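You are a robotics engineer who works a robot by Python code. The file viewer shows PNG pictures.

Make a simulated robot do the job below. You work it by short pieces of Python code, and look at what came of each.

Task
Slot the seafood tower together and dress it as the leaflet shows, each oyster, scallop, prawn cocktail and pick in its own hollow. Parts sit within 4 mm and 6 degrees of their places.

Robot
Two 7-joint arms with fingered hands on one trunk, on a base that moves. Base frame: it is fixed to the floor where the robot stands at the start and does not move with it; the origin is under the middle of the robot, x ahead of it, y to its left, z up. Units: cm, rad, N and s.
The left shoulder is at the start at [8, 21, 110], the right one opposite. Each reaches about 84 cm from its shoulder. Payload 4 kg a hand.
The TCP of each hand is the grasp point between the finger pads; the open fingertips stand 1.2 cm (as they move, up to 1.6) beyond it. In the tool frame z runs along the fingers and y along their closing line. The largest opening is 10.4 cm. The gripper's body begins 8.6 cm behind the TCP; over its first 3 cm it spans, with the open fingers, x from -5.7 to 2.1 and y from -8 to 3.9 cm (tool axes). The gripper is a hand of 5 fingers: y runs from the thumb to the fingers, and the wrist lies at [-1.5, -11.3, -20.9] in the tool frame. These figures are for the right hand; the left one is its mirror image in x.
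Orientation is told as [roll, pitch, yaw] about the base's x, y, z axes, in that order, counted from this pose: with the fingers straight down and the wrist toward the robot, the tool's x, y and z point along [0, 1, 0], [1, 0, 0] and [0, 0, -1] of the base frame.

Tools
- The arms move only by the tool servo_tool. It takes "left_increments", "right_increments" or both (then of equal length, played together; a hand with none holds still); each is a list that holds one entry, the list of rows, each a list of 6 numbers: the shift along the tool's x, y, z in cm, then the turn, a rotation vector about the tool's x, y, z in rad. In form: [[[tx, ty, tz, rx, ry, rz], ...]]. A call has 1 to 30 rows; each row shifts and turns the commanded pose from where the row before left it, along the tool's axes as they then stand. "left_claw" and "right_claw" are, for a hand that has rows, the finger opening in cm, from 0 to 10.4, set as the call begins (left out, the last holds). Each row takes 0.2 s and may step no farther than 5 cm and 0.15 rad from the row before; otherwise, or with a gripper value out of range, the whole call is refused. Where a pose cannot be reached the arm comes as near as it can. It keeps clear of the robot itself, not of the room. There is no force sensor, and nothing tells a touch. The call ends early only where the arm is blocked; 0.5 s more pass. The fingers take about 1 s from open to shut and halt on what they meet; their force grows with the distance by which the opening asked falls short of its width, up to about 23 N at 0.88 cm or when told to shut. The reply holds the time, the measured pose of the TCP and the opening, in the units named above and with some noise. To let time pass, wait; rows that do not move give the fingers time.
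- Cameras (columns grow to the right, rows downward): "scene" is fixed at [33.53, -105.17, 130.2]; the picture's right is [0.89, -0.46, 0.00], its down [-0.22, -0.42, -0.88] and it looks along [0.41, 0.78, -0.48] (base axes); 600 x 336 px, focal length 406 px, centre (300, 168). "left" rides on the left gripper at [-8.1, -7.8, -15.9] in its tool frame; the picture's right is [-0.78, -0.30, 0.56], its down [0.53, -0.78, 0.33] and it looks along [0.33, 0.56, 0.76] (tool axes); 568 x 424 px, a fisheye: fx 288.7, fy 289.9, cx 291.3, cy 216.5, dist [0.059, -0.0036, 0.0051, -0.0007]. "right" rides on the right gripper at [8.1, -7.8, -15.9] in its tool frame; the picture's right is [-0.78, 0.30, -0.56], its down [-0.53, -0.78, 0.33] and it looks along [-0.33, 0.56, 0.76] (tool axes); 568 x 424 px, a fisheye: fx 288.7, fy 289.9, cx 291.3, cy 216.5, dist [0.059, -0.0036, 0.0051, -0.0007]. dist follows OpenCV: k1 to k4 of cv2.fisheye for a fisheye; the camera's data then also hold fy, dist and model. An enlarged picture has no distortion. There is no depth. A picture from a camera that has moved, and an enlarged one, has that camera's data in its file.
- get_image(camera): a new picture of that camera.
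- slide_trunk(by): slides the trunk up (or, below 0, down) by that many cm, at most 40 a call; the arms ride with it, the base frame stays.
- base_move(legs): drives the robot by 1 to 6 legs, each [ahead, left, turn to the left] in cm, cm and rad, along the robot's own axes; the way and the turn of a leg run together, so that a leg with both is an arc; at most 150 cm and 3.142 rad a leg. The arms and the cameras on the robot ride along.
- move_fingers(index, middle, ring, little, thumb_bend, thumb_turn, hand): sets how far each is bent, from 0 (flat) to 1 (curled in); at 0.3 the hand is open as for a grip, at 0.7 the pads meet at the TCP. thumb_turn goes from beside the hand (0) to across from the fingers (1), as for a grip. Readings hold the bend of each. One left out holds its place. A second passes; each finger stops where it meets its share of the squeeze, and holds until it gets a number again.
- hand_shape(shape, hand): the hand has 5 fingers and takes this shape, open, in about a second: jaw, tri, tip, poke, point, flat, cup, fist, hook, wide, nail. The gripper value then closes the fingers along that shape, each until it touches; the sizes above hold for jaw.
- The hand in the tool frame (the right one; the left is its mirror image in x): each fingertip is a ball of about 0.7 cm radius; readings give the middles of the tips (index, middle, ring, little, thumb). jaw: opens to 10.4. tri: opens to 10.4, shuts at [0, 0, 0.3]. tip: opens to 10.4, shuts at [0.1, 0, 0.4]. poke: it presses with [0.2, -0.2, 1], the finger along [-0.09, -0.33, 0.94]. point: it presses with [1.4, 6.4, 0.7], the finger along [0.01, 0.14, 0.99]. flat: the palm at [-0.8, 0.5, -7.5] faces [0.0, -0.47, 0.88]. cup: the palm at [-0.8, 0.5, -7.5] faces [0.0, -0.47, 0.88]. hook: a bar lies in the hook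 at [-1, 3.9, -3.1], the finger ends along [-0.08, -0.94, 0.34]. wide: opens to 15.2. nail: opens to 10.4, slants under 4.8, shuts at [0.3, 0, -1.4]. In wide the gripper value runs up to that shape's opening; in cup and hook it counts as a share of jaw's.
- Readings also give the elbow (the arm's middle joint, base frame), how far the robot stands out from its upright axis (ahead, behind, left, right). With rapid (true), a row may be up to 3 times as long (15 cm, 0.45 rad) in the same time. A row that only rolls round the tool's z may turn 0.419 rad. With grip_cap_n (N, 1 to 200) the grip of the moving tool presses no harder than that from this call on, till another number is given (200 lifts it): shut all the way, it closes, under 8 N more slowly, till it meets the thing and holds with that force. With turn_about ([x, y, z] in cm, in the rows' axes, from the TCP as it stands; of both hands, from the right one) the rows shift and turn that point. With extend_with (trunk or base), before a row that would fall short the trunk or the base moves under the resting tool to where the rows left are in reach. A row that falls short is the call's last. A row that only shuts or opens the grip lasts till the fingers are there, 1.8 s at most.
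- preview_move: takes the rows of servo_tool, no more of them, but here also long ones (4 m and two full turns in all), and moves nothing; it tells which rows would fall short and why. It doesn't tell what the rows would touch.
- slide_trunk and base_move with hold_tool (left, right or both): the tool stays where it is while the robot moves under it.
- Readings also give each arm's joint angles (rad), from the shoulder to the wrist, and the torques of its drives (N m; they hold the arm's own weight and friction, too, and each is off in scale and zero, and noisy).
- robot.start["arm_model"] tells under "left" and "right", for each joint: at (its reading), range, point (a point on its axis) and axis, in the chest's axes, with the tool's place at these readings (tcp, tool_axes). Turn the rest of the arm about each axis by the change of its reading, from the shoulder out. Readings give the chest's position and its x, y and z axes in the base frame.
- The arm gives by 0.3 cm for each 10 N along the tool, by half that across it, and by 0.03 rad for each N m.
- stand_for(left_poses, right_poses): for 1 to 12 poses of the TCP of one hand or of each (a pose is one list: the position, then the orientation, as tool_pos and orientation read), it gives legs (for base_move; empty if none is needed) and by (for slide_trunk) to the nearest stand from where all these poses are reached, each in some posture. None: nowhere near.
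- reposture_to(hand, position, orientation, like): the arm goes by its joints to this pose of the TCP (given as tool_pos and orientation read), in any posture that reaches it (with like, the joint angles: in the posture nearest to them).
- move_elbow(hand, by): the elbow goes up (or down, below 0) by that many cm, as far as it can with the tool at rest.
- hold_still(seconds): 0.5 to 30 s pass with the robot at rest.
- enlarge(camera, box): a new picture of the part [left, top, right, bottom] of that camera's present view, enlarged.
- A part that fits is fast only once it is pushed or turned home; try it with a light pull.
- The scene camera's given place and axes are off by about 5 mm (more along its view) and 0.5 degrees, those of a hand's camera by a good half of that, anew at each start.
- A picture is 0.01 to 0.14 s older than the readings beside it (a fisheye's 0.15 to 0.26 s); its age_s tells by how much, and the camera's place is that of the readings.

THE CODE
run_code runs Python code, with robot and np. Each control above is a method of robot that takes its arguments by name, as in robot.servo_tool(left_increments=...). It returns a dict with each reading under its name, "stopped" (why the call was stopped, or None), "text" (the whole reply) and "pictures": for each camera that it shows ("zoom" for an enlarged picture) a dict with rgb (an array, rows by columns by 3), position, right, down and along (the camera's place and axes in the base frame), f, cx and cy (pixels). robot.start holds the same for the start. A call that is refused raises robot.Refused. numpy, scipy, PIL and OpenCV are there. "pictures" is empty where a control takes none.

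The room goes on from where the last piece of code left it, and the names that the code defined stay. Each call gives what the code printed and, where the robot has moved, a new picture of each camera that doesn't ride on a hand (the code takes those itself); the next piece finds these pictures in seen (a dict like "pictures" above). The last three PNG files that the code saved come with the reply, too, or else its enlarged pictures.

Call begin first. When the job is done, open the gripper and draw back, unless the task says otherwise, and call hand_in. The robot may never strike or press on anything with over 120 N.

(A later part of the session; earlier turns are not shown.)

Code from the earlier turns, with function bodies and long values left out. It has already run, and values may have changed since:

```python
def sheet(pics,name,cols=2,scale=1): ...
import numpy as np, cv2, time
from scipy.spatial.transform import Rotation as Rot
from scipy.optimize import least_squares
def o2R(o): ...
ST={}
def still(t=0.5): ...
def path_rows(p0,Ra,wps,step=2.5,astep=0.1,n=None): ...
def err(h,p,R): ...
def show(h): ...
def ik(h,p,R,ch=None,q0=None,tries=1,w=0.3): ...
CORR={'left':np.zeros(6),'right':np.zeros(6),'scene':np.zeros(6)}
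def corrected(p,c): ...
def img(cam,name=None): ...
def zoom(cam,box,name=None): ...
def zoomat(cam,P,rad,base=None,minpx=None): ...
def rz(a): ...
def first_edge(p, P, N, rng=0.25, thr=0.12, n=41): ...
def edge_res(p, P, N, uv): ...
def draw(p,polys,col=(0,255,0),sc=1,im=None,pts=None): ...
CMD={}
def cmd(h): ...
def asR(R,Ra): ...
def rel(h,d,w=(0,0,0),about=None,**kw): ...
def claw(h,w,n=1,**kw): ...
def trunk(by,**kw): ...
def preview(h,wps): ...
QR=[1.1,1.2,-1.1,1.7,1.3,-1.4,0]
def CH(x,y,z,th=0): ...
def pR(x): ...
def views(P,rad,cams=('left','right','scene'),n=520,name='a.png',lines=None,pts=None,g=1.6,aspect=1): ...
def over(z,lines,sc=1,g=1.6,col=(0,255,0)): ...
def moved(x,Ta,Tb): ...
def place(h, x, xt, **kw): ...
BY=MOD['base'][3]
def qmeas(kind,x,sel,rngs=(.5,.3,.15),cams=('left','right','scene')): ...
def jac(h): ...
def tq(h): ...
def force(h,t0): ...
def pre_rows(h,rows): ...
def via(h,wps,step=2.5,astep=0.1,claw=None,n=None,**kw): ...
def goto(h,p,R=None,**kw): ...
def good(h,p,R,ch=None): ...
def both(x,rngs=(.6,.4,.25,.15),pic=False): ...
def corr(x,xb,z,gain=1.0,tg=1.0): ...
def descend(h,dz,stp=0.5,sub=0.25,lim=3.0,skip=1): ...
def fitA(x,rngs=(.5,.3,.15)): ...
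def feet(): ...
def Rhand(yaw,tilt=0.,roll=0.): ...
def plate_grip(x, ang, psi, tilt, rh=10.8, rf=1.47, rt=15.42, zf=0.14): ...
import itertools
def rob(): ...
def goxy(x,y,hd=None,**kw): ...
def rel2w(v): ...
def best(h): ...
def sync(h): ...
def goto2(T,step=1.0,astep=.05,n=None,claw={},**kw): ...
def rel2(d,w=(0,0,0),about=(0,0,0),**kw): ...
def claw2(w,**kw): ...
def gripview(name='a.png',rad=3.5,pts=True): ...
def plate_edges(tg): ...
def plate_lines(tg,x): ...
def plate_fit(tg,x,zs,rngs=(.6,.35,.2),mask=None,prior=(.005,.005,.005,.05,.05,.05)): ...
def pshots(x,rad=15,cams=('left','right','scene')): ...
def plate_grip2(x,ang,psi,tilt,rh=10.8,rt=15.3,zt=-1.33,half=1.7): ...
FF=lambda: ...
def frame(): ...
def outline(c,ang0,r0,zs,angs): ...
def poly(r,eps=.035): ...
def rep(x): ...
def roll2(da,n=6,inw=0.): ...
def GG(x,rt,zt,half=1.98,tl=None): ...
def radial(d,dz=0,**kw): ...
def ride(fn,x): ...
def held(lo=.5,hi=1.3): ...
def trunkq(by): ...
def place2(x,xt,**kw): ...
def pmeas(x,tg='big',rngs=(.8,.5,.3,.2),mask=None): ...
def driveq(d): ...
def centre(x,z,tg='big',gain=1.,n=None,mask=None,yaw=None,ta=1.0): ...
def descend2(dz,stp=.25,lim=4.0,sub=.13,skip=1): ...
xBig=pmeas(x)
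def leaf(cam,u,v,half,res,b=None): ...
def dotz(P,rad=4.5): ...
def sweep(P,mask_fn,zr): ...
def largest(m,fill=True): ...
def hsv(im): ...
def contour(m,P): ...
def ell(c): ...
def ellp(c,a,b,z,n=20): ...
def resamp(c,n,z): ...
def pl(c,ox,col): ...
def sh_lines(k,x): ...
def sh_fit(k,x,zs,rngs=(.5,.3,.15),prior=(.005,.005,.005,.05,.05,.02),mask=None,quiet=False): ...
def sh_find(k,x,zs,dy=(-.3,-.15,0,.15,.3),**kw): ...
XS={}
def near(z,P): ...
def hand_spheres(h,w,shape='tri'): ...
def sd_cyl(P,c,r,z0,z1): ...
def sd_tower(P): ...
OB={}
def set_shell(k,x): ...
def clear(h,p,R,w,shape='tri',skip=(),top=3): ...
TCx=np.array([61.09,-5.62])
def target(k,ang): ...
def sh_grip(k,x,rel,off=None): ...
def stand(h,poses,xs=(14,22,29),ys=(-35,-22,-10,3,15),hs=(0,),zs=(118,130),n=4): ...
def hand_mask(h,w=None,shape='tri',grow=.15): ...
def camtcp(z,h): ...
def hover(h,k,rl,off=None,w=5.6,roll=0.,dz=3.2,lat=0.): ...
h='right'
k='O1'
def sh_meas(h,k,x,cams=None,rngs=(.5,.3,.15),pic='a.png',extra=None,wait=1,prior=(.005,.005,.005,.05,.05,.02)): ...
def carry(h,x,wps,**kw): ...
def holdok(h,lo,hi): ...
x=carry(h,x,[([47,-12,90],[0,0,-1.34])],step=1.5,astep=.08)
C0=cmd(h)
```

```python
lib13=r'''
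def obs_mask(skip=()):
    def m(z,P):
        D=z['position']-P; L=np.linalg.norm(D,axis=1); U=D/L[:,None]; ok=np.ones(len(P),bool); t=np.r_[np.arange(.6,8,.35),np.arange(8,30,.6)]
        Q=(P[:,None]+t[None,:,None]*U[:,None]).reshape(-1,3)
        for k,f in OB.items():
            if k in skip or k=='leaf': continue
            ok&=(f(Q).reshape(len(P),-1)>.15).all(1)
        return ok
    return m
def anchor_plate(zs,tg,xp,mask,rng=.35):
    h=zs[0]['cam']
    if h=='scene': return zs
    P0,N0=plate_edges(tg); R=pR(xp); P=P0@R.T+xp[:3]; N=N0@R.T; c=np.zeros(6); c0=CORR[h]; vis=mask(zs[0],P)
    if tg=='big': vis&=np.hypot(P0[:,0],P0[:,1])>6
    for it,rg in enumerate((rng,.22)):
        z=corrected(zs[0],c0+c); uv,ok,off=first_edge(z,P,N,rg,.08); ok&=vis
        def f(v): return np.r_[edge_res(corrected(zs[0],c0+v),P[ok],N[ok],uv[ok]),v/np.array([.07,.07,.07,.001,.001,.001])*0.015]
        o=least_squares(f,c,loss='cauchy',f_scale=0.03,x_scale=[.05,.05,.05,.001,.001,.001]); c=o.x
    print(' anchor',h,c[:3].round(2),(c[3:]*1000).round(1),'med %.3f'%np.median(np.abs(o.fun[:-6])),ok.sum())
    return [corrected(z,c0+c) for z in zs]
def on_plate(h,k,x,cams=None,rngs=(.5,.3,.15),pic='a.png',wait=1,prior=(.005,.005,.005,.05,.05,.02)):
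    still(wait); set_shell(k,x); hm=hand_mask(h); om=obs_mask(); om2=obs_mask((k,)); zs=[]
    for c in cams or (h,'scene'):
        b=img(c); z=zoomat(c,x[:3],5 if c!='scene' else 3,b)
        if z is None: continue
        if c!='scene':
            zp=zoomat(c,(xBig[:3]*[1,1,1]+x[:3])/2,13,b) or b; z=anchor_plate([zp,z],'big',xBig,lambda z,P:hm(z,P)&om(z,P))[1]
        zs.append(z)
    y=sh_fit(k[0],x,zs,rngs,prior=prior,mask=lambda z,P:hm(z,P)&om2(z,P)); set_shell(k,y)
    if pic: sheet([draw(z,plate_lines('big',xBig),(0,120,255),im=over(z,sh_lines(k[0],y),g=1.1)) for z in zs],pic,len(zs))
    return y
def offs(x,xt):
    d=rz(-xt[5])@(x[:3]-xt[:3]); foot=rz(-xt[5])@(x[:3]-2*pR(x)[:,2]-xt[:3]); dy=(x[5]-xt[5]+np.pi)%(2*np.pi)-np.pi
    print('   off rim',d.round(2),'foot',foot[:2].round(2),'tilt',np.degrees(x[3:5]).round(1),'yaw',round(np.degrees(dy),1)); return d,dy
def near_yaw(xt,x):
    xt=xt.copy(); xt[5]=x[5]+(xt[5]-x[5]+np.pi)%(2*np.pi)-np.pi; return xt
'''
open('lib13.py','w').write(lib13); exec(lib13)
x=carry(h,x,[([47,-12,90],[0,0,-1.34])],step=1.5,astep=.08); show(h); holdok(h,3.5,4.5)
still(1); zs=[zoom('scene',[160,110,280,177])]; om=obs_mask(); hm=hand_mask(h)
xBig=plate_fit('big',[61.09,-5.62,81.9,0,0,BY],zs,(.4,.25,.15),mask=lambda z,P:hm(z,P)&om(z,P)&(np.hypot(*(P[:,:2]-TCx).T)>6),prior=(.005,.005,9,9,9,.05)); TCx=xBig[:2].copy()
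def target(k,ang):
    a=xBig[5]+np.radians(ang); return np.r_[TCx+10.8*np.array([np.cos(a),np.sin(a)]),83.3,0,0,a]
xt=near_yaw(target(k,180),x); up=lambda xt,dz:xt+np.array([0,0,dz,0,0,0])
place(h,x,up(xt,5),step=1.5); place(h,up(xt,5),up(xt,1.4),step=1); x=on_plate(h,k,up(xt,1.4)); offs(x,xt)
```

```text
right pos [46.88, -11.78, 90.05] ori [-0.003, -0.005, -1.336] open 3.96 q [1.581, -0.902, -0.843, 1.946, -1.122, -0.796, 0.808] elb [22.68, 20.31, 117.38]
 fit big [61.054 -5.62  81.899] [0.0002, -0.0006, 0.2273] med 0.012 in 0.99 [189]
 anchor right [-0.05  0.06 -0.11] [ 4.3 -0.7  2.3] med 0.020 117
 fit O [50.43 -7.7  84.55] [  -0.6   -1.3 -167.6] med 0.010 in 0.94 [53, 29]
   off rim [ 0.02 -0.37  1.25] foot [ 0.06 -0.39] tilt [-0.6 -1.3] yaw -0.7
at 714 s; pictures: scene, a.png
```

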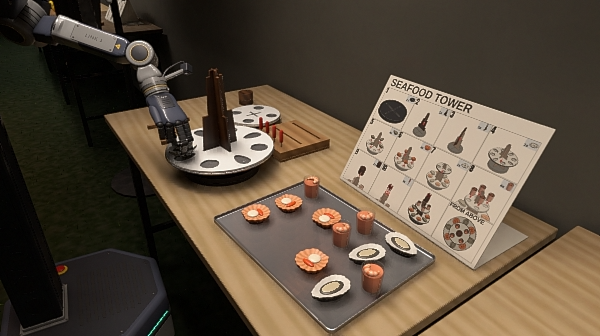

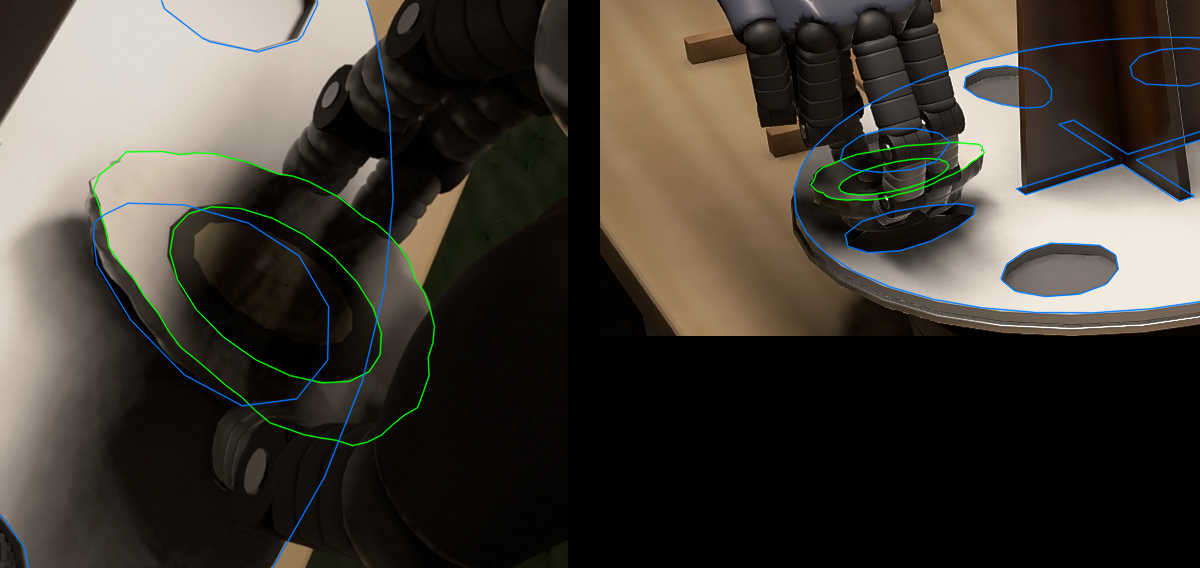

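```python
place(h,x,up(xt,.8),n=4); x=on_plate(h,k,up(xt,.8),pic=None); offs(x,xt)
V=views(xt[:3]-[0,0,1],4.5,cams=('right','scene'),n=640,aspect=.6,g=2.0)
```

```text
anchor right [-0.1   0.05  0.01] [2.6 0.6 3.7] med 0.020 123
 fit O [50.46 -7.97 84.19] [  -0.4   -0.4 -166.6] med 0.014 in 0.93 [54, 28]
   off rim [ 0.05 -0.09  0.89] foot [ 0.07 -0.11] tilt [-0.4 -0.4] yaw 0.4
at 716 s; pictures: scene, a.png
```

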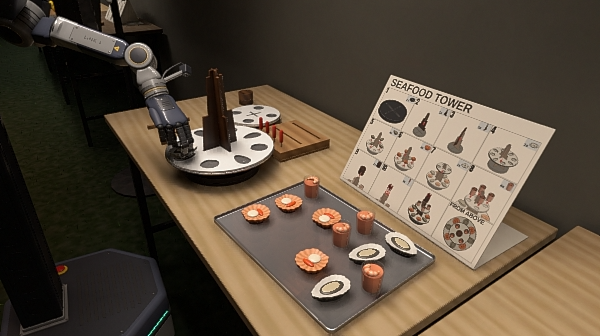

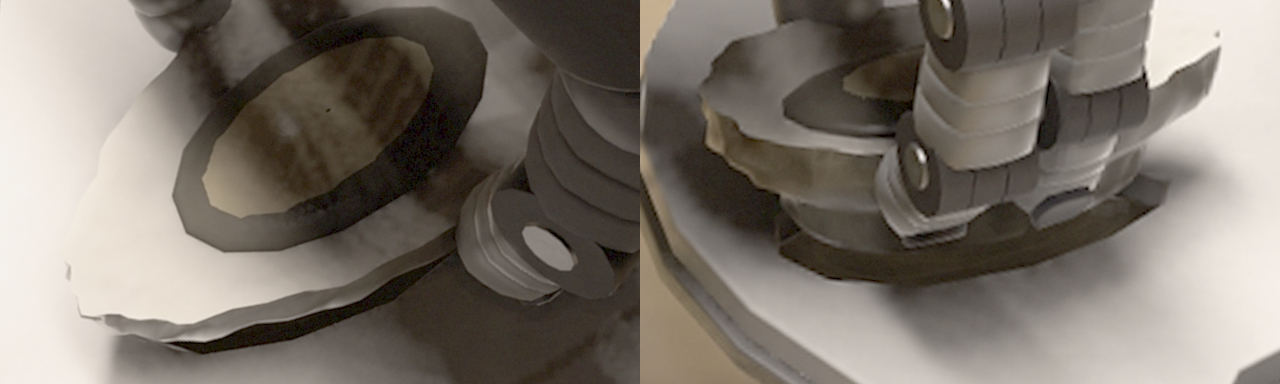

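```python
def target(k,ang):
    a=xBig[5]+np.radians(ang); return np.r_[TCx+(10.72 if k[0]=='O' else 10.8)*np.array([np.cos(a),np.sin(a)]),83.3,0,0,a]
xt=near_yaw(target(k,180),x); place(h,x,up(xt,.7),n=2)
d=descend(h,.9,.15,.08,lim=2.5); x=on_plate(h,k,up(xt,max(0,.7-d))); offs(x,xt); print(ST[h+'_opening'])
```

```text
contact after 0.3 [[0.4, -1.7, -1.5], [-1.2, 2.3, 2.7]]
 anchor right [ 0.05  0.04 -0.18] [ 2.  -0.5  1.1] med 0.019 119
 fit O [50.66 -8.15 83.69] [   0.6    0.3 -166.5] med 0.011 in 0.89 [51, 29]
   off rim [-0.02  0.12  0.39] foot [-0.03  0.14] tilt [0.6 0.3] yaw 0.5
4.01
at 719 s; pictures: scene, a.png
```

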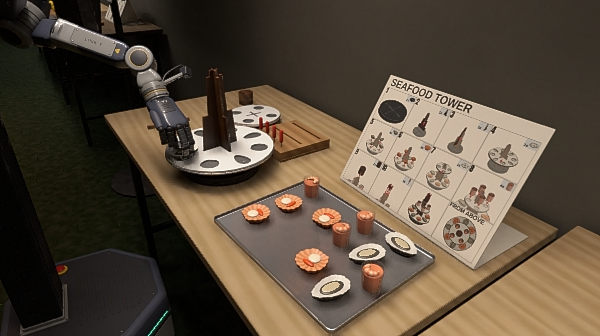

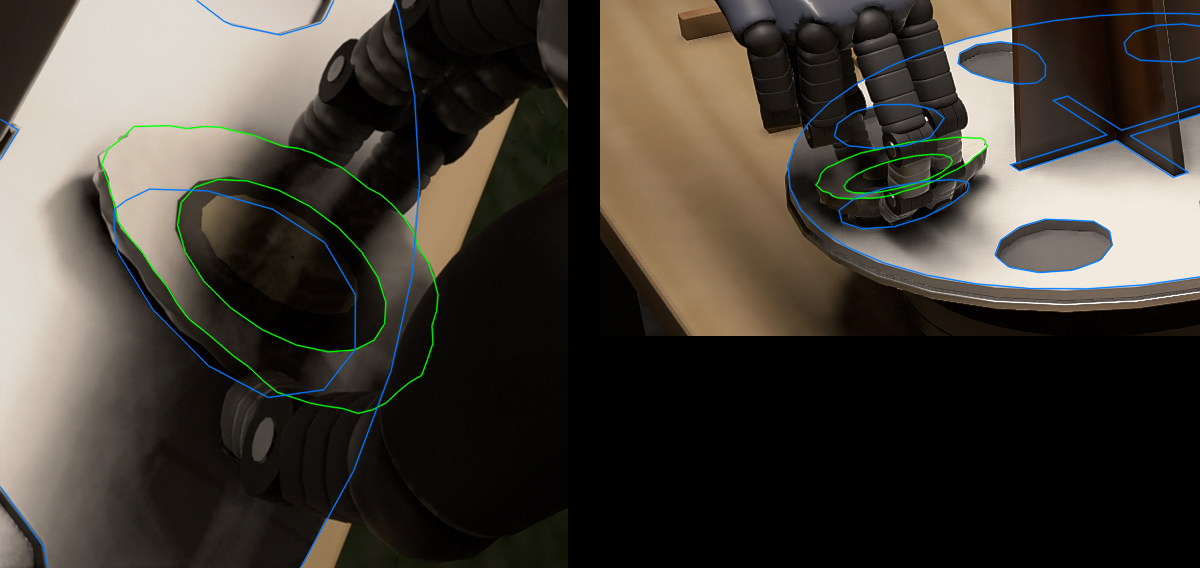

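```python
t0={h:tq(h)}; rel(h,rz(xt[5])@[0,-.09,-.45],n=4); print(force(h,t0[h])); x=on_plate(h,k,up(xt,0.05),pic=None); offs(x,xt)
rel(h,[0,0,-.15],n=2); print(force(h,t0[h])); x=on_plate(h,k,x); offs(x,xt); print(ST[h+'_opening'],ST[h+'_fingertips'])
```

```text
[ 0.585 -0.374 -0.383]
 anchor right [ 0.06 -0.03 -0.06] [ 2.9 -0.4  1.1] med 0.020 121
 fit O [50.61 -8.04 83.32] [   0.6    0.4 -165.8] med 0.014 in 0.91 [48, 29]
   off rim [-0.    0.01  0.02] foot [-0.01  0.03] tilt [0.6 0.4] yaw 1.2
[ 0.464 -0.684  0.834]
 anchor right [ 0.04  0.01 -0.08] [3.9 1.4 1.8] med 0.023 122
 fit O [50.62 -8.07 83.29] [   0.5    0.2 -166.4] med 0.015 in 0.90 [51, 28]
   off rim [-0.    0.03 -0.01] foot [-0.01  0.05] tilt [0.5 0.2] yaw 0.6
4.01 [[0.87, 2.73, 0.38], [-0.9, 2.68, 0.42], [-2.6, -0.38, -6.51], [-3.68, -0.47, -7.0], [-0.02, -2.9, 0.32]]
at 723 s; pictures: scene, a.png
```

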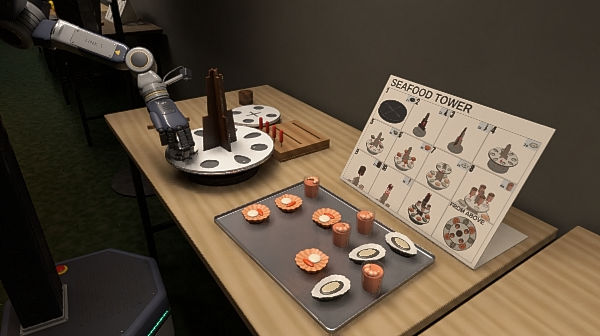

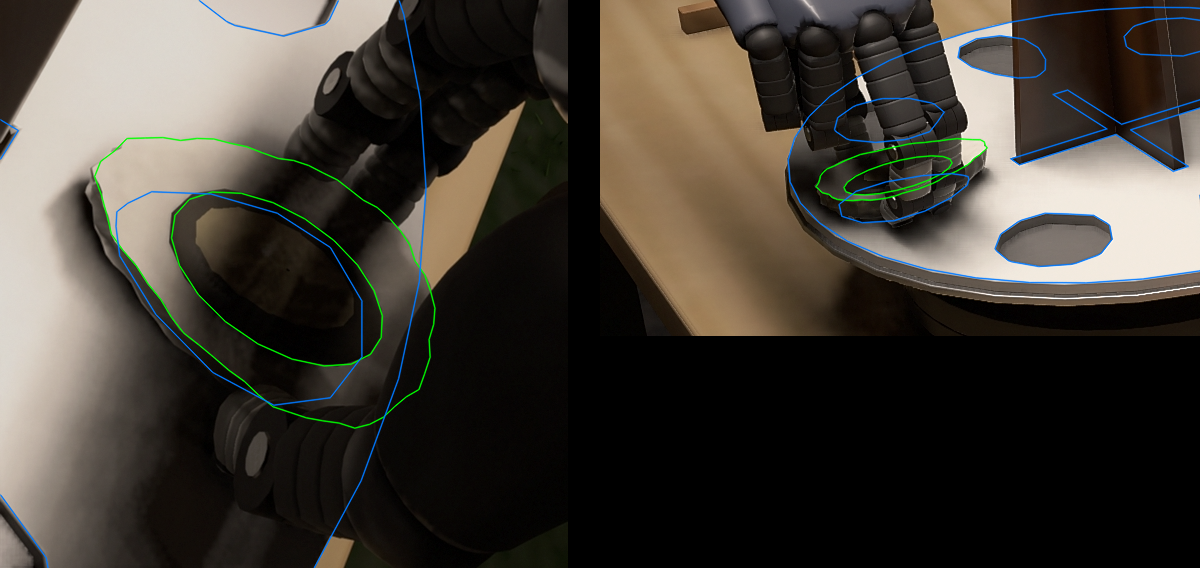

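```python
def release(h,k,x,xt,w,dz=6):
    claw(h,w-.8); claw(h,w); rel(h,[0,0,2.5],step=.8); rel(h,[0,0,dz-2.5],step=2)
    x=on_plate(h,k,x); offs(x,xt); XS[k]=x; return x
x=release(h,k,x,xt,5.8)
```

```text
anchor right [ 0.11  0.03 -0.01] [-0.1 -0.2  1.2] med 0.022 134
 fit O [50.59 -8.07 83.32] [  -0.1    0.  -166.3] med 0.011 in 0.92 [66, 66]
   off rim [0.02 0.03 0.02] foot [0.02 0.03] tilt [-0.1  0. ] yaw 0.6
at 728 s; pictures: scene, a.png
```

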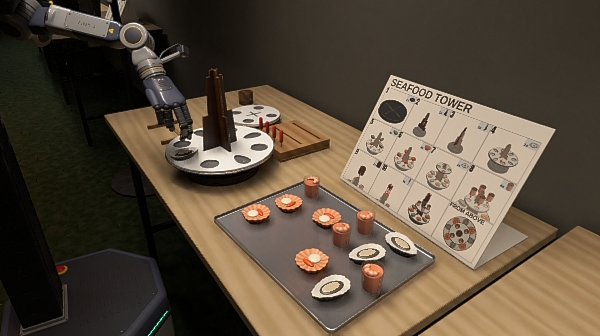

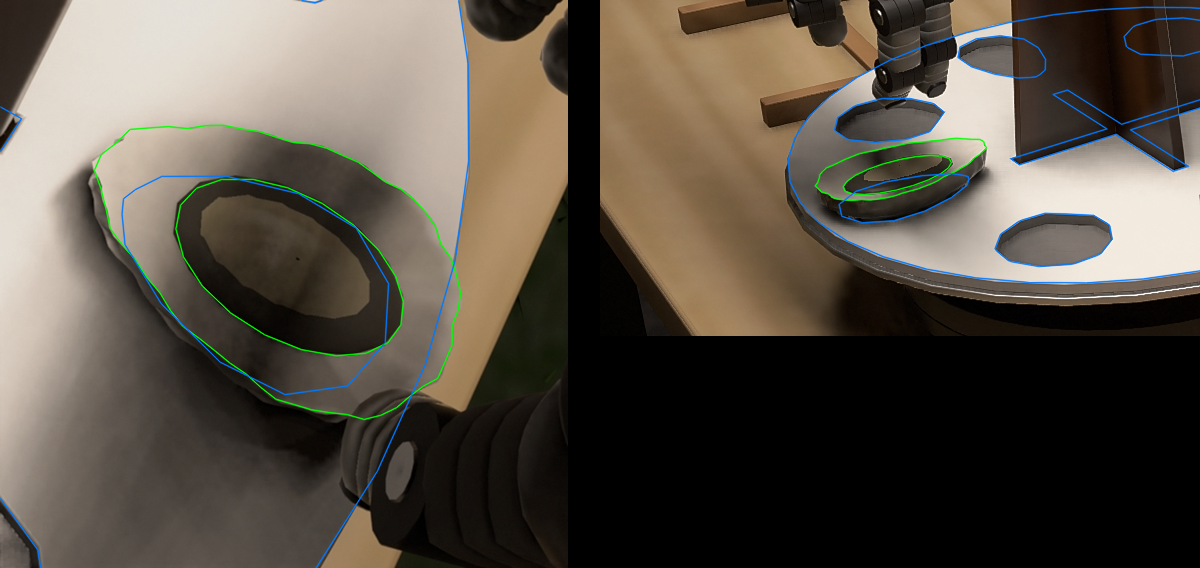

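```python
def path_clear(h,wps,shape='tri',skip=(),w=None,minc=.8,item=None):
    p,R=cmd(h); W=[]; Rl=R
    for a,b in wps: Rl=asR(b,Rl); W.append((np.array(a,float),Rl))
    worst=(99,'',None)
    for r in path_rows(p,R,W,1.0,.08):
        p=p+R@np.array(r[:3]); R=R@Rot.from_rotvec(r[3:]).as_matrix(); c=clear(h,p,R,ST[h+'_opening'] if w is None else w,shape,skip,1)[0]
        if item is not None:
            ci=min((float(f((p+R@item[0])[None])[0])-item[1],kk) for kk,f in OB.items() if kk not in skip); c=min(c,ci)
        if c[0]<worst[0]: worst=(c[0],c[1],p.round(1))
    if worst[0]<minc: raise RuntimeError('PATH %s'%(worst,))
    return worst
def svia(h,wps,shape='tri',skip=(),minc=.8,item=None,**kw):
    path_clear(h,wps,shape,skip,None,minc,item); kw.setdefault('astep',.12); return via(h,wps,**kw)
svia(h,[([46,-16,96],None),([48,-22,100],[0,0,0]),([50,-22,112],[0,0,.2])]); show(h)
goxy(24,-20); show(h); show('left')
k='O3'; out=[]
for off,dr,roll,lat in itertools.product((.4,.7,1.0),(-.2,-.1,0,.1),(0,.12,.22,-.12),(0,-.15)):
    p,R=sh_grip(k,XS[k],np.pi/2+dr,off); R=R@Rot.from_rotvec([0,roll,0]).as_matrix(); out.append((clear(h,p+lat*R[:,1],R,5.4,skip=(k,),top=2),off,dr,roll,lat))
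out.sort(key=lambda r:-r[0][0][0]+.0); 
for o_ in out[:4]+[o_ for o_ in out if o_[2]==0 and o_[1]==.7]: print(o_)
```

```text
right pos [49.85, -21.78, 111.94] ori [-0.004, 0.002, 0.207] open 5.76 q [1.335, 0.492, -0.433, 2.107, 0.876, -2.011, -0.506] elb [25.93, -16.3, 107.66]
drive None  [23.91, -19.95, -0.001]
right pos [57.98, -58.77, 111.97] ori [-0.004, 0.002, 0.205] open 5.76 q [1.335, 0.49, -0.435, 2.108, 0.874, -2.011, -0.506] elb [34.26, -53.52, 107.46]
left pos [53.85, 3.65, 116.01] ori [0.004, -0.201, -0.609] open 3.7 q [1.723, 0.469, -0.897, 2.464, 1.375, -1.885, -0.365] elb [28.63, 12.82, 107.3]
([(1.16, 'C2'), (1.26, 'C4')], 0.7, -0.2, 0.22, -0.15)
([(1.14, 'C2'), (1.48, 'C4')], 1.0, -0.2, 0.22, -0.15)
([(1.13, 'C4'), (1.14, 'C2')], 0.7, -0.2, 0.12, -0.15)
([(1.1, 'C2'), (1.36, 'C4')], 1.0, -0.2, 0.12, -0.15)
([(0.67, 'C3'), (0.96, 'C2')], 0.7, 0, 0.22, -0.15)
([(0.6, 'C3'), (0.82, 'C2')], 0.7, 0, 0.22, 0)
([(0.47, 'C3'), (1.06, 'C2')], 0.7, 0, 0.12, -0.15)
([(0.41, 'C3'), (0.92, 'C2')], 0.7, 0, 0.12, 0)
([(0.13, 'C3'), (1.21, 'C2')], 0.7, 0, 0, -0.15)
([(0.07, 'C3'), (1.08, 'C2')], 0.7, 0, 0, 0)
([(-0.18, 'C3'), (1.2, 'C4')], 0.7, 0, -0.12, -0.15)
([(-0.25, 'C3'), (1.26, 'C2')], 0.7, 0, -0.12, 0)
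at 737 s; pictures: scene
```

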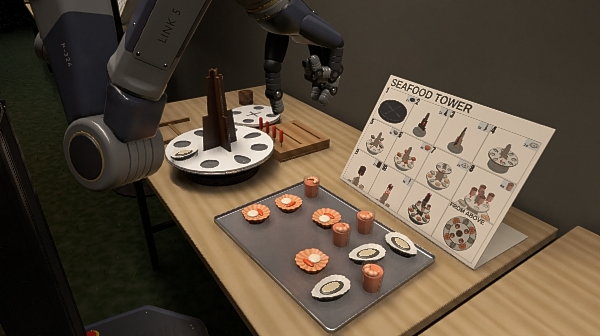

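```python
def pick(h,k,rl,off=None,w=5.6,roll=0.,lat=0.,cap=7,rng=(3.5,4.6),z=90):
    x,p,R=hover(h,k,rl,off,w,roll,3.4,lat)
    print('  clearance',clear(h,p,R,w,skip=(k,)))
    goto(h,p+[0,0,1.5],R,step=1); goto(h,p,R,step=.5)
    claw(h,0,grip_cap_n=4); still(); claw(h,0,grip_cap_n=cap); still(); print('  opening',ST[h+'_opening'],ST[h+'_fingertips'][:2],ST[h+'_fingertips'][4]); holdok(h,*rng)
    del OB[k]
    rel(h,[0,0,2],step=.5); rel(h,[0,0,3.5],step=1.2); holdok(h,*rng); om=obs_mask()
    return sh_meas(h,k,x+[0,0,5.5,0,0,0],rngs=(.7,.4,.25,.15),extra=om)
goto('left',[56,20,106],[0,-.2,-.5]); show('left')
svia(h,[([70,-56,98],[0,0,1.3])]); show(h)
k='O3'; x=pick(h,k,np.pi/2-.12,.7,5.35,.12,-.1); show(h)
```

```text
left pos [55.93, 20.14, 105.99] ori [-0.001, -0.199, -0.502] open 3.7 q [1.693, 0.339, -0.6, 1.899, 1.14, -1.902, -1.056] elb [29.75, 9.52, 106.03]
right pos [70.16, -56.04, 98.06] ori [-0.001, 0.004, 1.299] open 5.76 q [1.054, 0.752, -0.768, 1.194, 1.157, -1.756, -1.506] elb [40.39, -58.41, 111.51]
Traceback (most recent call last):
  File "code114", line 3, in pick
    x,p,R=hover(h,k,rl,off,w,roll,3.4,lat)
          ~~~~~^^^^^^^^^^^^^^^^^^^^^^^^^^^
  File "code41", line 16, in goto
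    def goto(h,p,R=None,**kw): return via(h,[(p,R)],**kw)
                                      ~~~^^^^^^^^^^^^^^^^
  File "code41", line 12, in via
    if np.abs(np.array(rows)[:,:3]).sum()>3 or np.abs(np.array(rows)[:,3:]).sum()>0.1: pre_rows(h,rows if len(rows)<=30 else path_rows(p0,Ra,W,10,.35))
                                                                                       ~~~~~~~~^^^^^^^^^^^^^^^^^^^^^^^^^^^^^^^^^^^^^^^^^^^^^^^^^^^^^^^^
  File "code41", line 7, in pre_rows
    raise RuntimeError('PREVIEW '+' | '.join(l for l in r['text'].split('\n') if 'fingertips' not in l))
RuntimeError: PREVIEW right hand would fall short: row 3, 4 (row 3: joint 4 at its end (1 is at the shoulder); short by 1.4 cm and 0.0 rad; the last pose is in reach with the trunk moved by -15.0 cm; with extend_with the robot looks for a place from which the rows are in reach)
at 743 s; pictures: scene
```

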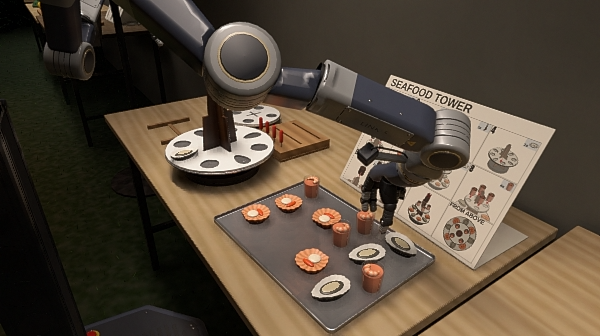

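```python
show(h); goto2({'right':(cmd('right')[0]+[0,0,18],cmd('right')[1]),'left':(cmd('left')[0]+[0,0,14],cmd('left')[1])},step=3); trunk(-14); still(1); sync('right'); sync('left'); show(h); show('left')
x=pick(h,k,np.pi/2-.12,.7,5.35,.12,-.1); show(h)
```

```text
right pos [75.28, -56.69, 85.72] ori [0.119, -0.002, 1.294] open 5.29 q [0.66, 0.976, -0.723, 0.253, 1.25, -1.459, -1.894] elb [50.17, -56.46, 116.5]
trunk None  [24.1, -20.11, 120.87]
right pos [75.27, -56.54, 89.88] ori [0.119, 0.0, 1.294] open 5.29 q [0.855, 1.031, -0.728, 0.871, 1.281, -1.812, -1.428] elb [47.46, -61.01, 104.22]
left pos [55.88, 20.21, 105.93] ori [0.001, -0.199, -0.502] open 3.7 q [1.609, 0.782, -0.51, 1.958, 1.51, -1.965, -0.567] elb [30.11, 20.52, 98.11]
 fit O [ 74.35 -56.62  77.32] [ 0.3  0.7 -8.5] med 0.007 in 0.97 [68]
  shift [-0.09 -0.07  0.14 -0.01  0.02  0.01] cmd-cam [0.05 0.11 0.14]
  clearance [(0.9, 'C3'), (1.12, 'C2'), (1.36, 'C4')]
  opening 3.85 [[0.92, 2.58, 0.43], [-0.9, 2.71, 0.37]] [0.1, -2.94, 0.26]
 fit O [ 74.46 -56.79  82.87] [ -0.5  -0.1 -10. ] med 0.016 in 0.83 [52, 35]
right pos [75.13, -56.89, 82.88] ori [0.121, -0.001, 1.303] open 3.96 q [0.829, 0.969, -0.752, 0.735, 1.237, -1.702, -1.576] elb [47.25, -59.29, 102.44]
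at 760 s; pictures: scene, a.png
```

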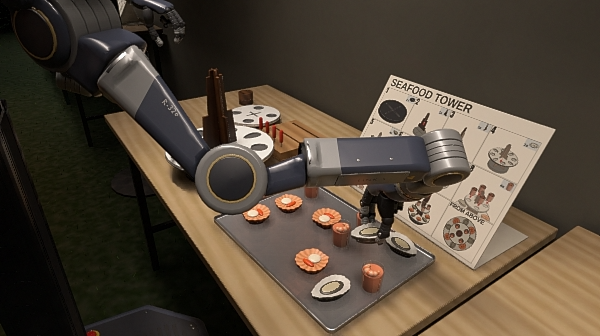

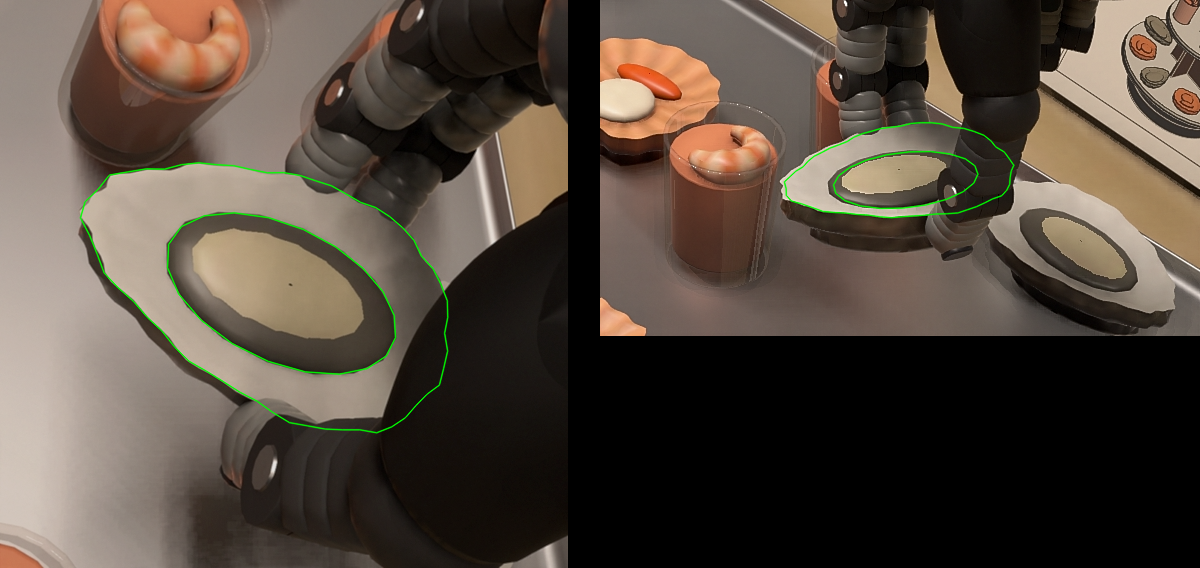

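```python
def put(h,k,x,ang,w,pre=(),cams=None,rng=(3.5,4.6),zt=None):
    xt=near_yaw(target(k,ang),x); p,R=cmd(h); W=pR(xt)@pR(x).T; T=lambda dz:(xt[:3]+[0,0,dz]+W@(p-x[:3]),W@R)
    OB.pop(k,None); it=(R.T@(x[:3]-[0,0,.5]-p),3.6)
    print('  end clearance',clear(h,*T(0),w))
    svia(h,list(pre)+[T(6.5)],step=1.8,astep=.09,item=it); holdok(h,*rng); goto(h,*T(1.5),step=1.0)
    x=on_plate(h,k,up(xt,1.5),cams,(.8,.5,.3,.15),pic=None); d,dy=offs(x,xt)
    for i in range(4):
        g=1 if i==0 else .75; y=up(xt,.85); y[[0,1,3,4,5]]=x[[0,1,3,4,5]]+g*(y-x)[[0,1,3,4,5]]
        place(h,x,y,n=3); x=on_plate(h,k,y,cams,pic=None); d,dy=offs(x,xt)
        if np.abs(d[:2]).max()<.11 and abs(dy)<.03: break
    else: raise RuntimeError('not centred')
    rel(h,(xt[:3]-x[:3])*[.6,.6,0]+[0,0,.35-d[2]],n=4); x=on_plate(h,k,up(xt,.35),cams,pic=None); d,dy=offs(x,xt)
    if d[2]>.55 or np.abs(x[3:5]).max()>.05: on_plate(h,k,x,cams); return x,xt,False
    rel(h,(xt[:3]-x[:3])*[.6,.6,0]+[0,0,-.1-d[2]],n=4); x=on_plate(h,k,up(xt,0),cams,pic=None); d,dy=offs(x,xt)
    if d[2]>.2: on_plate(h,k,x,cams); return x,xt,False
    return release(h,k,x,xt,w),xt,True
x,xt,ok=put(h,k,x,0,5.8,pre=[([75,-55,92],None),([75,-22,92],None)]); print(ok); show(h)
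```

```text
end clearance [(2.72, 'P1'), (3.27, 'P2'), (3.97, 'tower')]
 anchor right [-0.05  0.27 -0.08] [11.3 -0.6  5.9] med 0.021 123
 fit O [71.4  -3.36 84.61] [ 1.4  0.2 12.1] med 0.014 in 0.84 [50, 35]
   off rim [-0.13 -0.13  1.31] foot [-0.13 -0.08] tilt [1.4 0.2] yaw -0.9
 anchor right [ 0.12  0.17 -0.15] [6.1 0.  4.1] med 0.019 123
 fit O [71.4  -3.16 84.15] [-0.3 -2.  13.9] med 0.009 in 0.97 [52, 37]
   off rim [-0.08  0.07  0.85] foot [-0.01  0.06] tilt [-0.3 -2. ] yaw 0.9
 anchor right [ 0.06  0.17 -0.07] [ 8.6 -0.8  1.4] med 0.020 119
 fit O [71.44 -3.18 83.76] [-0.5 -1.5 12.6] med 0.009 in 0.95 [53, 39]
   off rim [-0.05  0.03  0.46] foot [0.   0.01] tilt [-0.5 -1.5] yaw -0.5
 anchor right [ 0.03  0.25 -0.02] [ 9.6 -1.4  8.1] med 0.022 110
 fit O [71.47 -3.24 83.35] [-0.1  0.3 12.7] med 0.011 in 0.98 [55, 40]
   off rim [-0.03 -0.03  0.05] foot [-0.05 -0.03] tilt [-0.1  0.3] yaw -0.4
 anchor right [ 0.11  0.17 -0.19] [3.8 0.1 1.1] med 0.021 119
 fit O [71.5  -3.24 83.35] [ 0.4 -0.4 12.5] med 0.009 in 0.96 [67, 64]
   off rim [-0.01 -0.04  0.05] foot [ 0.   -0.03] tilt [ 0.4 -0.4] yaw -0.5
True
right pos [72.15, -2.84, 89.25] ori [0.118, 0.02, 1.722] open 5.8 q [-0.264, 1.103, -0.822, 0.756, 1.283, -1.363, -0.922] elb [57.56, -35.82, 106.08]
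at 782 s; pictures: scene, a.png
```

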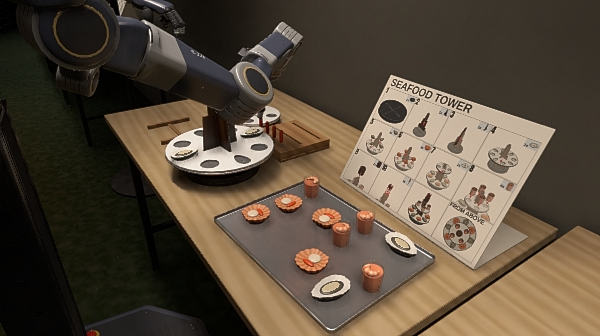

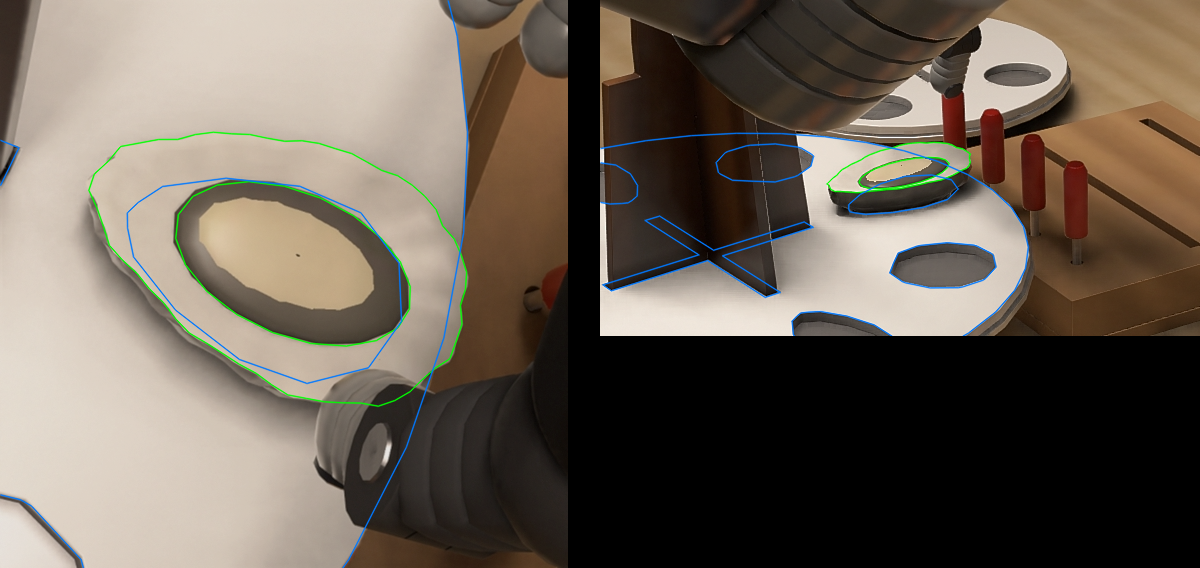

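```python
def search(h,k,base,w,offs_=(.4,.7,1.0),drs=(-.15,0,.15),rolls=(0,),lats=(0,-.15,.15),n=4):
    out=[]
    for off,dr,roll,lat in itertools.product(offs_,drs,rolls,lats):
        p,R=sh_grip(k,XS[k],base+dr,off); R=R@Rot.from_rotvec([0,roll,0]).as_matrix(); out.append((clear(h,p+lat*R[:,1],R,w,skip=(k,),top=2),off,dr,roll,lat))
    out.sort(key=lambda r:-r[0][0][0])
    for o_ in out[:n]: print(o_)
svia(h,[([75,-20,95],None),([66,-52,93],[0,0,1.6])]); show(h)
search(h,'O2',np.pi/2,5.1,lats=(0,-.2,-.35),n=8); search(h,'O4',-np.pi/2,5.7,n=2)
```

```text
right pos [66.06, -52.19, 92.98] ori [0.004, 0.0, 1.6] open 5.8 q [1.216, 1.037, -1.154, 1.429, 1.625, -1.803, -1.412] elb [39.29, -65.34, 104.79]
([(0.32, 'S4'), (0.96, 'C4')], 0.7, 0, 0, -0.35)
([(0.28, 'S4'), (1.14, 'C4')], 0.4, 0, 0, -0.35)
([(0.28, 'S4'), (0.81, 'C4')], 1.0, 0, 0, -0.35)
([(0.23, 'S4'), (0.98, 'C4')], 0.4, -0.15, 0, -0.35)
([(0.22, 'S4'), (1.08, 'C4')], 1.0, 0.15, 0, -0.35)
([(0.21, 'S4'), (1.03, 'C4')], 0.7, 0, 0, -0.2)
([(0.2, 'S4'), (0.8, 'C4')], 0.7, -0.15, 0, -0.35)
([(0.2, 'S4'), (1.24, 'C4')], 0.7, 0.15, 0, -0.35)
([(3.33, 'leaf'), (5.37, 'C2')], 0.4, 0, 0, -0.15)
([(3.32, 'leaf'), (5.08, 'C2')], 0.7, 0, 0, -0.15)
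at 788 s; pictures: scene
```

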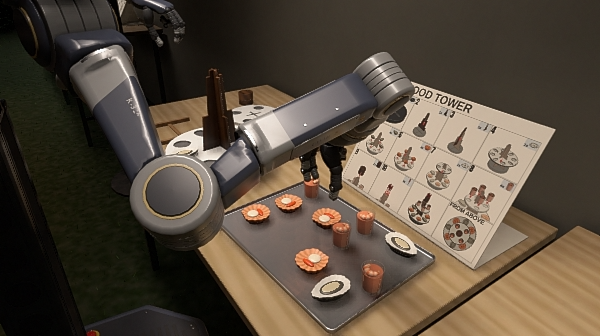

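```python
k='O2'; x=pick(h,k,np.pi/2,.65,5.1,0,-.2); 
x,xt,ok=put(h,k,x,-90,5.8,pre=[([63,-58,91],None),([64,-32,91],[0,0,.5])]); print(ok); show(h)
```

```text
fit O [ 63.36 -61.12  77.33] [ 0.5 -0.2  3.1] med 0.008 in 0.98 [64]
  shift [ 0.1   0.01  0.06 -0.    0.   -0.  ] cmd-cam [0.02 0.1  0.06]
  clearance [(0.25, 'S4'), (1.05, 'C4'), (6.38, 'C3')]
  opening 4.05 [[0.79, 2.68, 0.38], [-0.88, 2.75, 0.38]] [0.13, -2.93, 0.27]
 fit O [ 62.99 -61.6   82.93] [-1.5 -1.2  2.9] med 0.019 in 0.86 [57, 45]
  end clearance [(4.47, 'tower'), (8.99, 'O3'), (10.13, 'O1')]
 anchor right [-0.1   0.04 -0.21] [2.9 5.3 1.4] med 0.018 110
 fit O [ 63.72 -16.4   84.46] [  1.4  -1.6 -76.5] med 0.007 in 0.99 [51, 36]
   off rim [0.38 0.17 1.16] foot [0.43 0.22] tilt [ 1.4 -1.6] yaw 0.5
 anchor right [-0.17 -0.01 -0.08] [1.2 2.8 0.1] med 0.013 119
 fit O [ 63.47 -16.04  84.12] [  0.5  -0.  -78.1] med 0.007 in 1.00 [50, 35]
   off rim [-0.02  0.    0.82] foot [-0.02  0.02] tilt [ 0.5 -0. ] yaw -1.1
 anchor right [-0.04 -0.05 -0.04] [ 0.1 -0.5  2.4] med 0.019 117
 fit O [ 63.49 -16.11  83.76] [  0.7   2.8 -78. ] med 0.006 in 0.96 [53, 38]
   off rim [0.05 0.01 0.46] foot [-0.05  0.03] tilt [0.7 2.8] yaw -1.0
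 anchor right [-0.04  0.1  -0.13] [ 1.7  3.1 -0.1] med 0.018 110
 fit O [ 63.57 -16.04  83.3 ] [  1.3   0.2 -77.7] med 0.009 in 0.98 [51, 37]
   off rim [0.  0.1 0. ] foot [-0.    0.14] tilt [1.3 0.2] yaw -0.7
 anchor right [-0.03 -0.14 -0.05] [ 1.7  1.3 -0.4] med 0.017 114
 fit O [ 63.47 -16.06  83.33] [  0.6   0.1 -77.6] med 0.008 in 0.98 [65, 56]
   off rim [-0.    0.    0.03] foot [-0.    0.02] tilt [0.6 0.1] yaw -0.6
True
right pos [63.86, -16.68, 89.31] ori [0.048, 0.0, 0.226] open 5.72 q [0.286, 0.599, -1.316, 1.951, 0.11, -1.634, 0.951] elb [47.67, -47.63, 95.35]
at 820 s; pictures: scene, a.png
```

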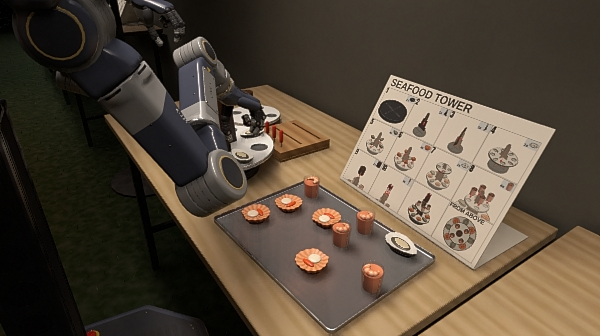

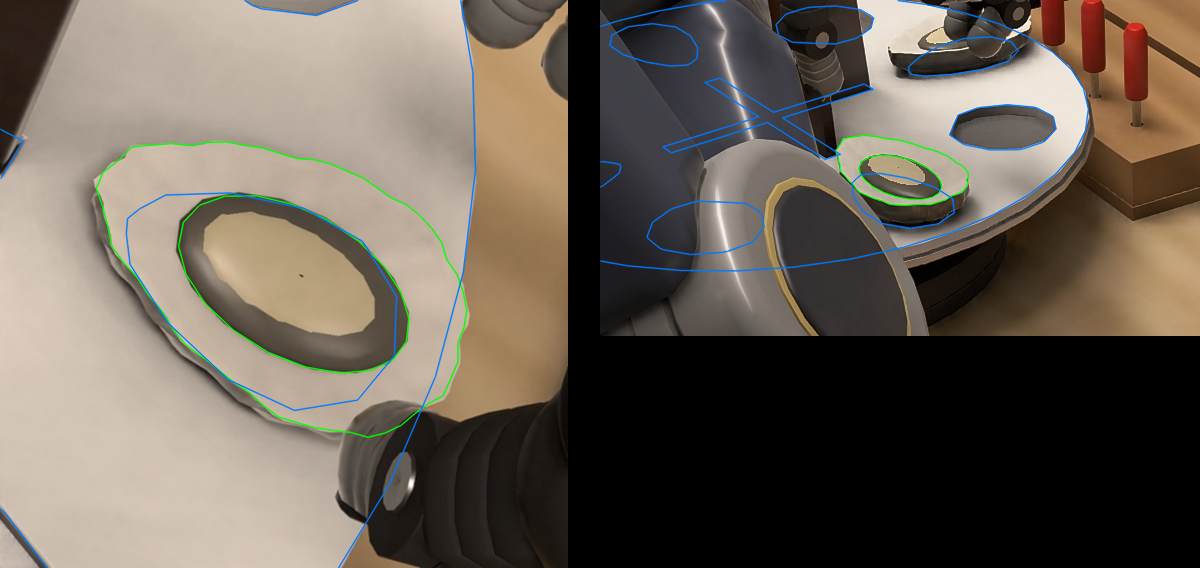

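```python
goto('left',[66,30,97],[0,-.3,-1.0],astep=.12); show('left')
svia(h,[([66,-30,94],None),([80,-55,90],[0,0,.08])]); show(h)
k='O4'; x=pick(h,k,-np.pi/2,.6,5.7); show(h)
x=carry(h,x,[([76,-52,92],None),([52,-28,93],[0,0,.2])],step=2); show(h)
p,R=sh_grip(k,target(k,90),-np.pi/2)
preview(h,[([44,-12,93],None),([47,8,92],None),(p+[0,0,6],R),(p,R)])
```

```text
left pos [66.18, 29.83, 96.85] ori [0.0, -0.302, -0.999] open 3.7 q [1.34, 1.058, -0.714, 0.953, 1.614, -1.866, -1.47] elb [36.41, 26.04, 104.58]
right pos [79.9, -55.19, 90.01] ori [-0.002, 0.005, 0.083] open 5.72 q [1.077, 0.843, -1.042, 1.492, 0.757, -1.26, -0.016] elb [41.01, -61.13, 99.7]
 fit O [ 82.48 -57.14  77.32] [-0.8  1.  93.4] med 0.012 in 0.97 [58]
  shift [ 0.13  0.13 -0.05 -0.    0.02 -0.03] cmd-cam [ 0.02  0.28 -0.05]
  clearance [(3.02, 'leaf'), (4.87, 'C2'), (5.56, 'C3')]
  opening 4.13 [[0.87, 3.05, 0.39], [-0.87, 2.76, 0.4]] [0.1, -2.69, 0.3]
 fit O [ 82.25 -57.04  82.75] [ 0.2 -2.3 93.1] med 0.008 in 0.98 [42, 48]
right pos [82.31, -56.42, 82.64] ori [-0.005, 0.004, 0.058] open 4.07 q [1.016, 0.777, -1.059, 1.272, 0.71, -1.045, -0.086] elb [41.23, -59.17, 98.57]
Traceback (most recent call last):
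  File "code119", line 5, in <module>
    x=carry(h,x,[([76,-52,92],None),([52,-28,93],[0,0,.2])],step=2); show(h)
  File "code106", line 3, in carry
    Ta=cmd(h); via(h,wps,**kw); return moved(x,Ta,cmd(h))
               ~~~^^^^^^^^^^^^
  File "code41", line 12, in via
    if np.abs(np.array(rows)[:,:3]).sum()>3 or np.abs(np.array(rows)[:,3:]).sum()>0.1: pre_rows(h,rows if len(rows)<=30 else path_rows(p0,Ra,W,10,.35))
                                                                                       ~~~~~~~~^^^^^^^^^^^^^^^^^^^^^^^^^^^^^^^^^^^^^^^^^^^^^^^^^^^^^^^^
  File "code41", line 7, in pre_rows
    raise RuntimeError('PREVIEW '+' | '.join(l for l in r['text'].split('\n') if 'fingertips' not in l))
RuntimeError: PREVIEW right hand would fall short: row 24 (row 24: the arm would meet the robot's body; short by 1.9 cm and 0.0 rad; the last pose is in reach with the trunk moved by 5.0 cm; with extend_with the robot looks for a place from which the rows are in reach)
at 839 s; pictures: scene, a.png
```

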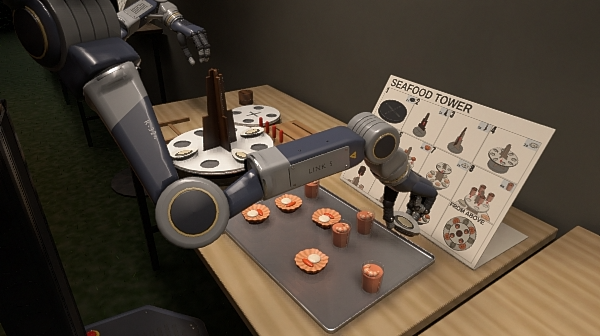

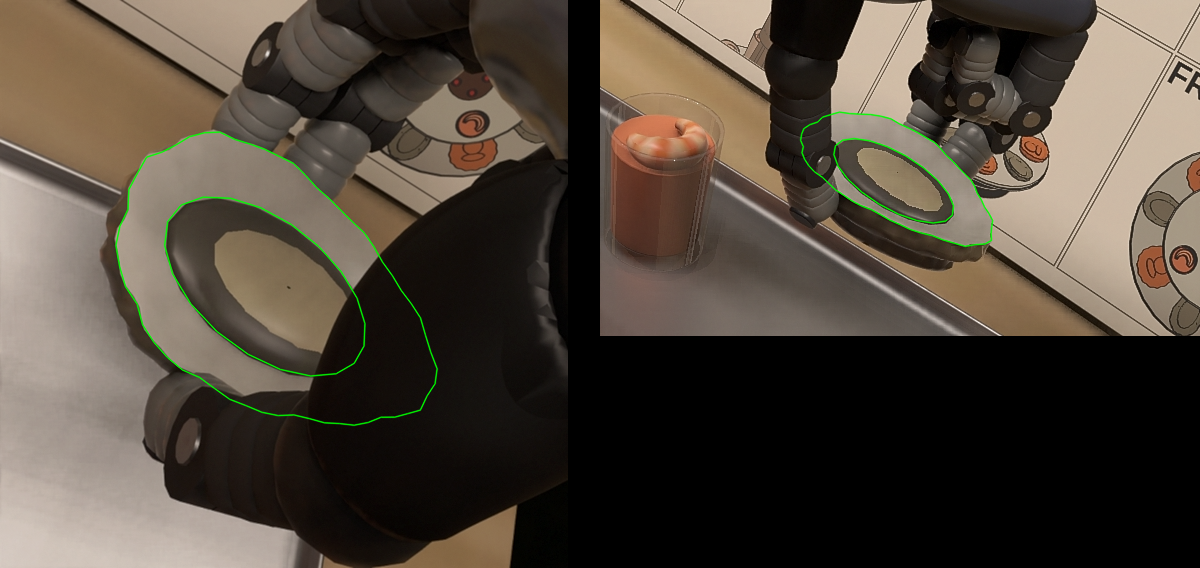

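```python
x=carry(h,x,[([76,-52,92],None),([68,-42,100],[0,0,.2])],step=2)
goto('left',[58,16,108],[0,-.3,-.9])
x=ride(lambda:trunk(9),x); x=ride(lambda:goxy(19,0),x); holdok(h,3.5,4.5); sync('left'); show(h); show('left')
goto('left',[66,32,98],[0,-.3,-1.0]); show('left')
p,R=sh_grip(k,target(k,90),-np.pi/2)
preview(h,[([58,7,109],R),(p+[0,0,6],R),(p,R)])
```

```text
trunk None  [24.22, -20.01, 129.51]
open 3.7 4.08
drive None  [19.05, -1.02, 0.004]
open 3.7 3.97
right pos [62.91, -22.57, 108.9] ori [-0.004, 0.0, 0.201] open 3.97 q [1.052, 0.848, -1.038, 2.136, 0.78, -1.719, 0.351] elb [36.43, -41.32, 108.92]
left pos [53.09, 35.45, 116.97] ori [0.0, -0.296, -0.904] open 3.7 q [1.597, 0.949, -0.717, 1.817, 1.843, -1.845, -0.74] elb [24.89, 44.03, 110.82]
left pos [66.15, 32.06, 97.94] ori [0.003, -0.298, -0.998] open 3.7 q [1.3, 0.71, -0.965, 1.4, 1.487, -1.508, -1.23] elb [30.4, 39.24, 106.25]
right preview: every row is in reach
at 854 s; pictures: scene
```

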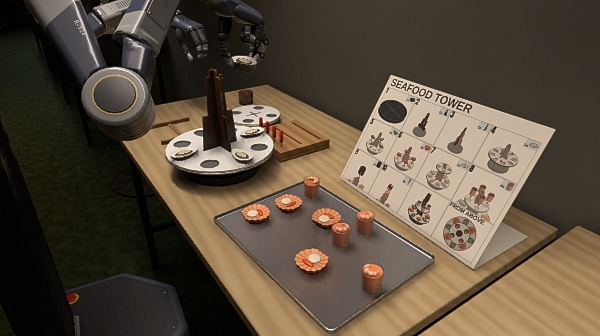

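```python
x,xt,ok=put(h,k,x,90,5.8,pre=[([58,7,109],R),([58.2,6.6,95],R)],cams=('right','left')); print(ok); show(h)
```

```text
end clearance [(2.02, 'tower'), (7.95, 'O3'), (9.87, 'O1')]
 anchor right [ 0.03  0.03 -0.02] [-0.  -0.5 -0.4] med 0.014 74
 anchor left [ 0.02 -0.11  0.  ] [-0.9 -0.6  0.8] med 0.025 97
 fit O [58.64  5.26 84.93] [ -0.3   0.4 102.1] med 0.014 in 0.97 [43, 60]
   off rim [ 0.43 -0.1   1.63] foot [ 0.41 -0.11] tilt [-0.3  0.4] yaw -0.9
 anchor right [-0.01  0.07  0.03] [ 0.2 -0.5 -1.7] med 0.016 73
 anchor left [ 0.02 -0.13 -0.02] [-1.5 -0.5  0.8] med 0.023 97
 fit O [58.63  4.77 84.16] [  0.3   0.3 102.7] med 0.013 in 0.99 [43, 60]
   off rim [-0.05  0.02  0.86] foot [-0.06  0.03] tilt [0.3 0.3] yaw -0.4
 anchor right [ 0.13 -0.12  0.  ] [0.2 1.4 0.3] med 0.017 69
 anchor left [ 0.01 -0.08  0.  ] [-0.3 -0.2  0.5] med 0.026 96
 fit O [58.64  4.85 83.64] [ -0.    0.2 102.2] med 0.012 in 1.00 [44, 60]
   off rim [ 0.03 -0.01  0.34] foot [ 0.02 -0.01] tilt [-0.   0.2] yaw -0.8
 anchor right [ 0.1   0.09 -0.01] [ 1.8  0.5 -0.9] med 0.018 68
 anchor left [-0.02 -0.13 -0.02] [-0.9 -0.1  1.4] med 0.025 97
 fit O [58.64  4.84 83.33] [  0.1   0.6 102.3] med 0.012 in 0.98 [46, 63]
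   off rim [ 0.02 -0.01  0.03] foot [-0.01 -0.  ] tilt [0.1 0.6] yaw -0.7
 anchor right [ 0.06  0.01 -0.03] [0.9 0.3 0.9] med 0.012 82
 fit O [58.7   4.86 83.36] [ -0.9   0.3 100.7] med 0.010 in 0.96 [66, 33]
   off rim [ 0.02 -0.07  0.06] foot [ 0.01 -0.1 ] tilt [-0.9  0.3] yaw -2.3
True
right pos [58.36, 5.57, 89.2] ori [-0.039, 0.002, 0.243] open 5.72 q [0.232, 0.693, -1.613, 1.696, 0.079, -1.445, 1.216] elb [45.34, -27.69, 106.97]
at 874 s; pictures: scene, a.png
```

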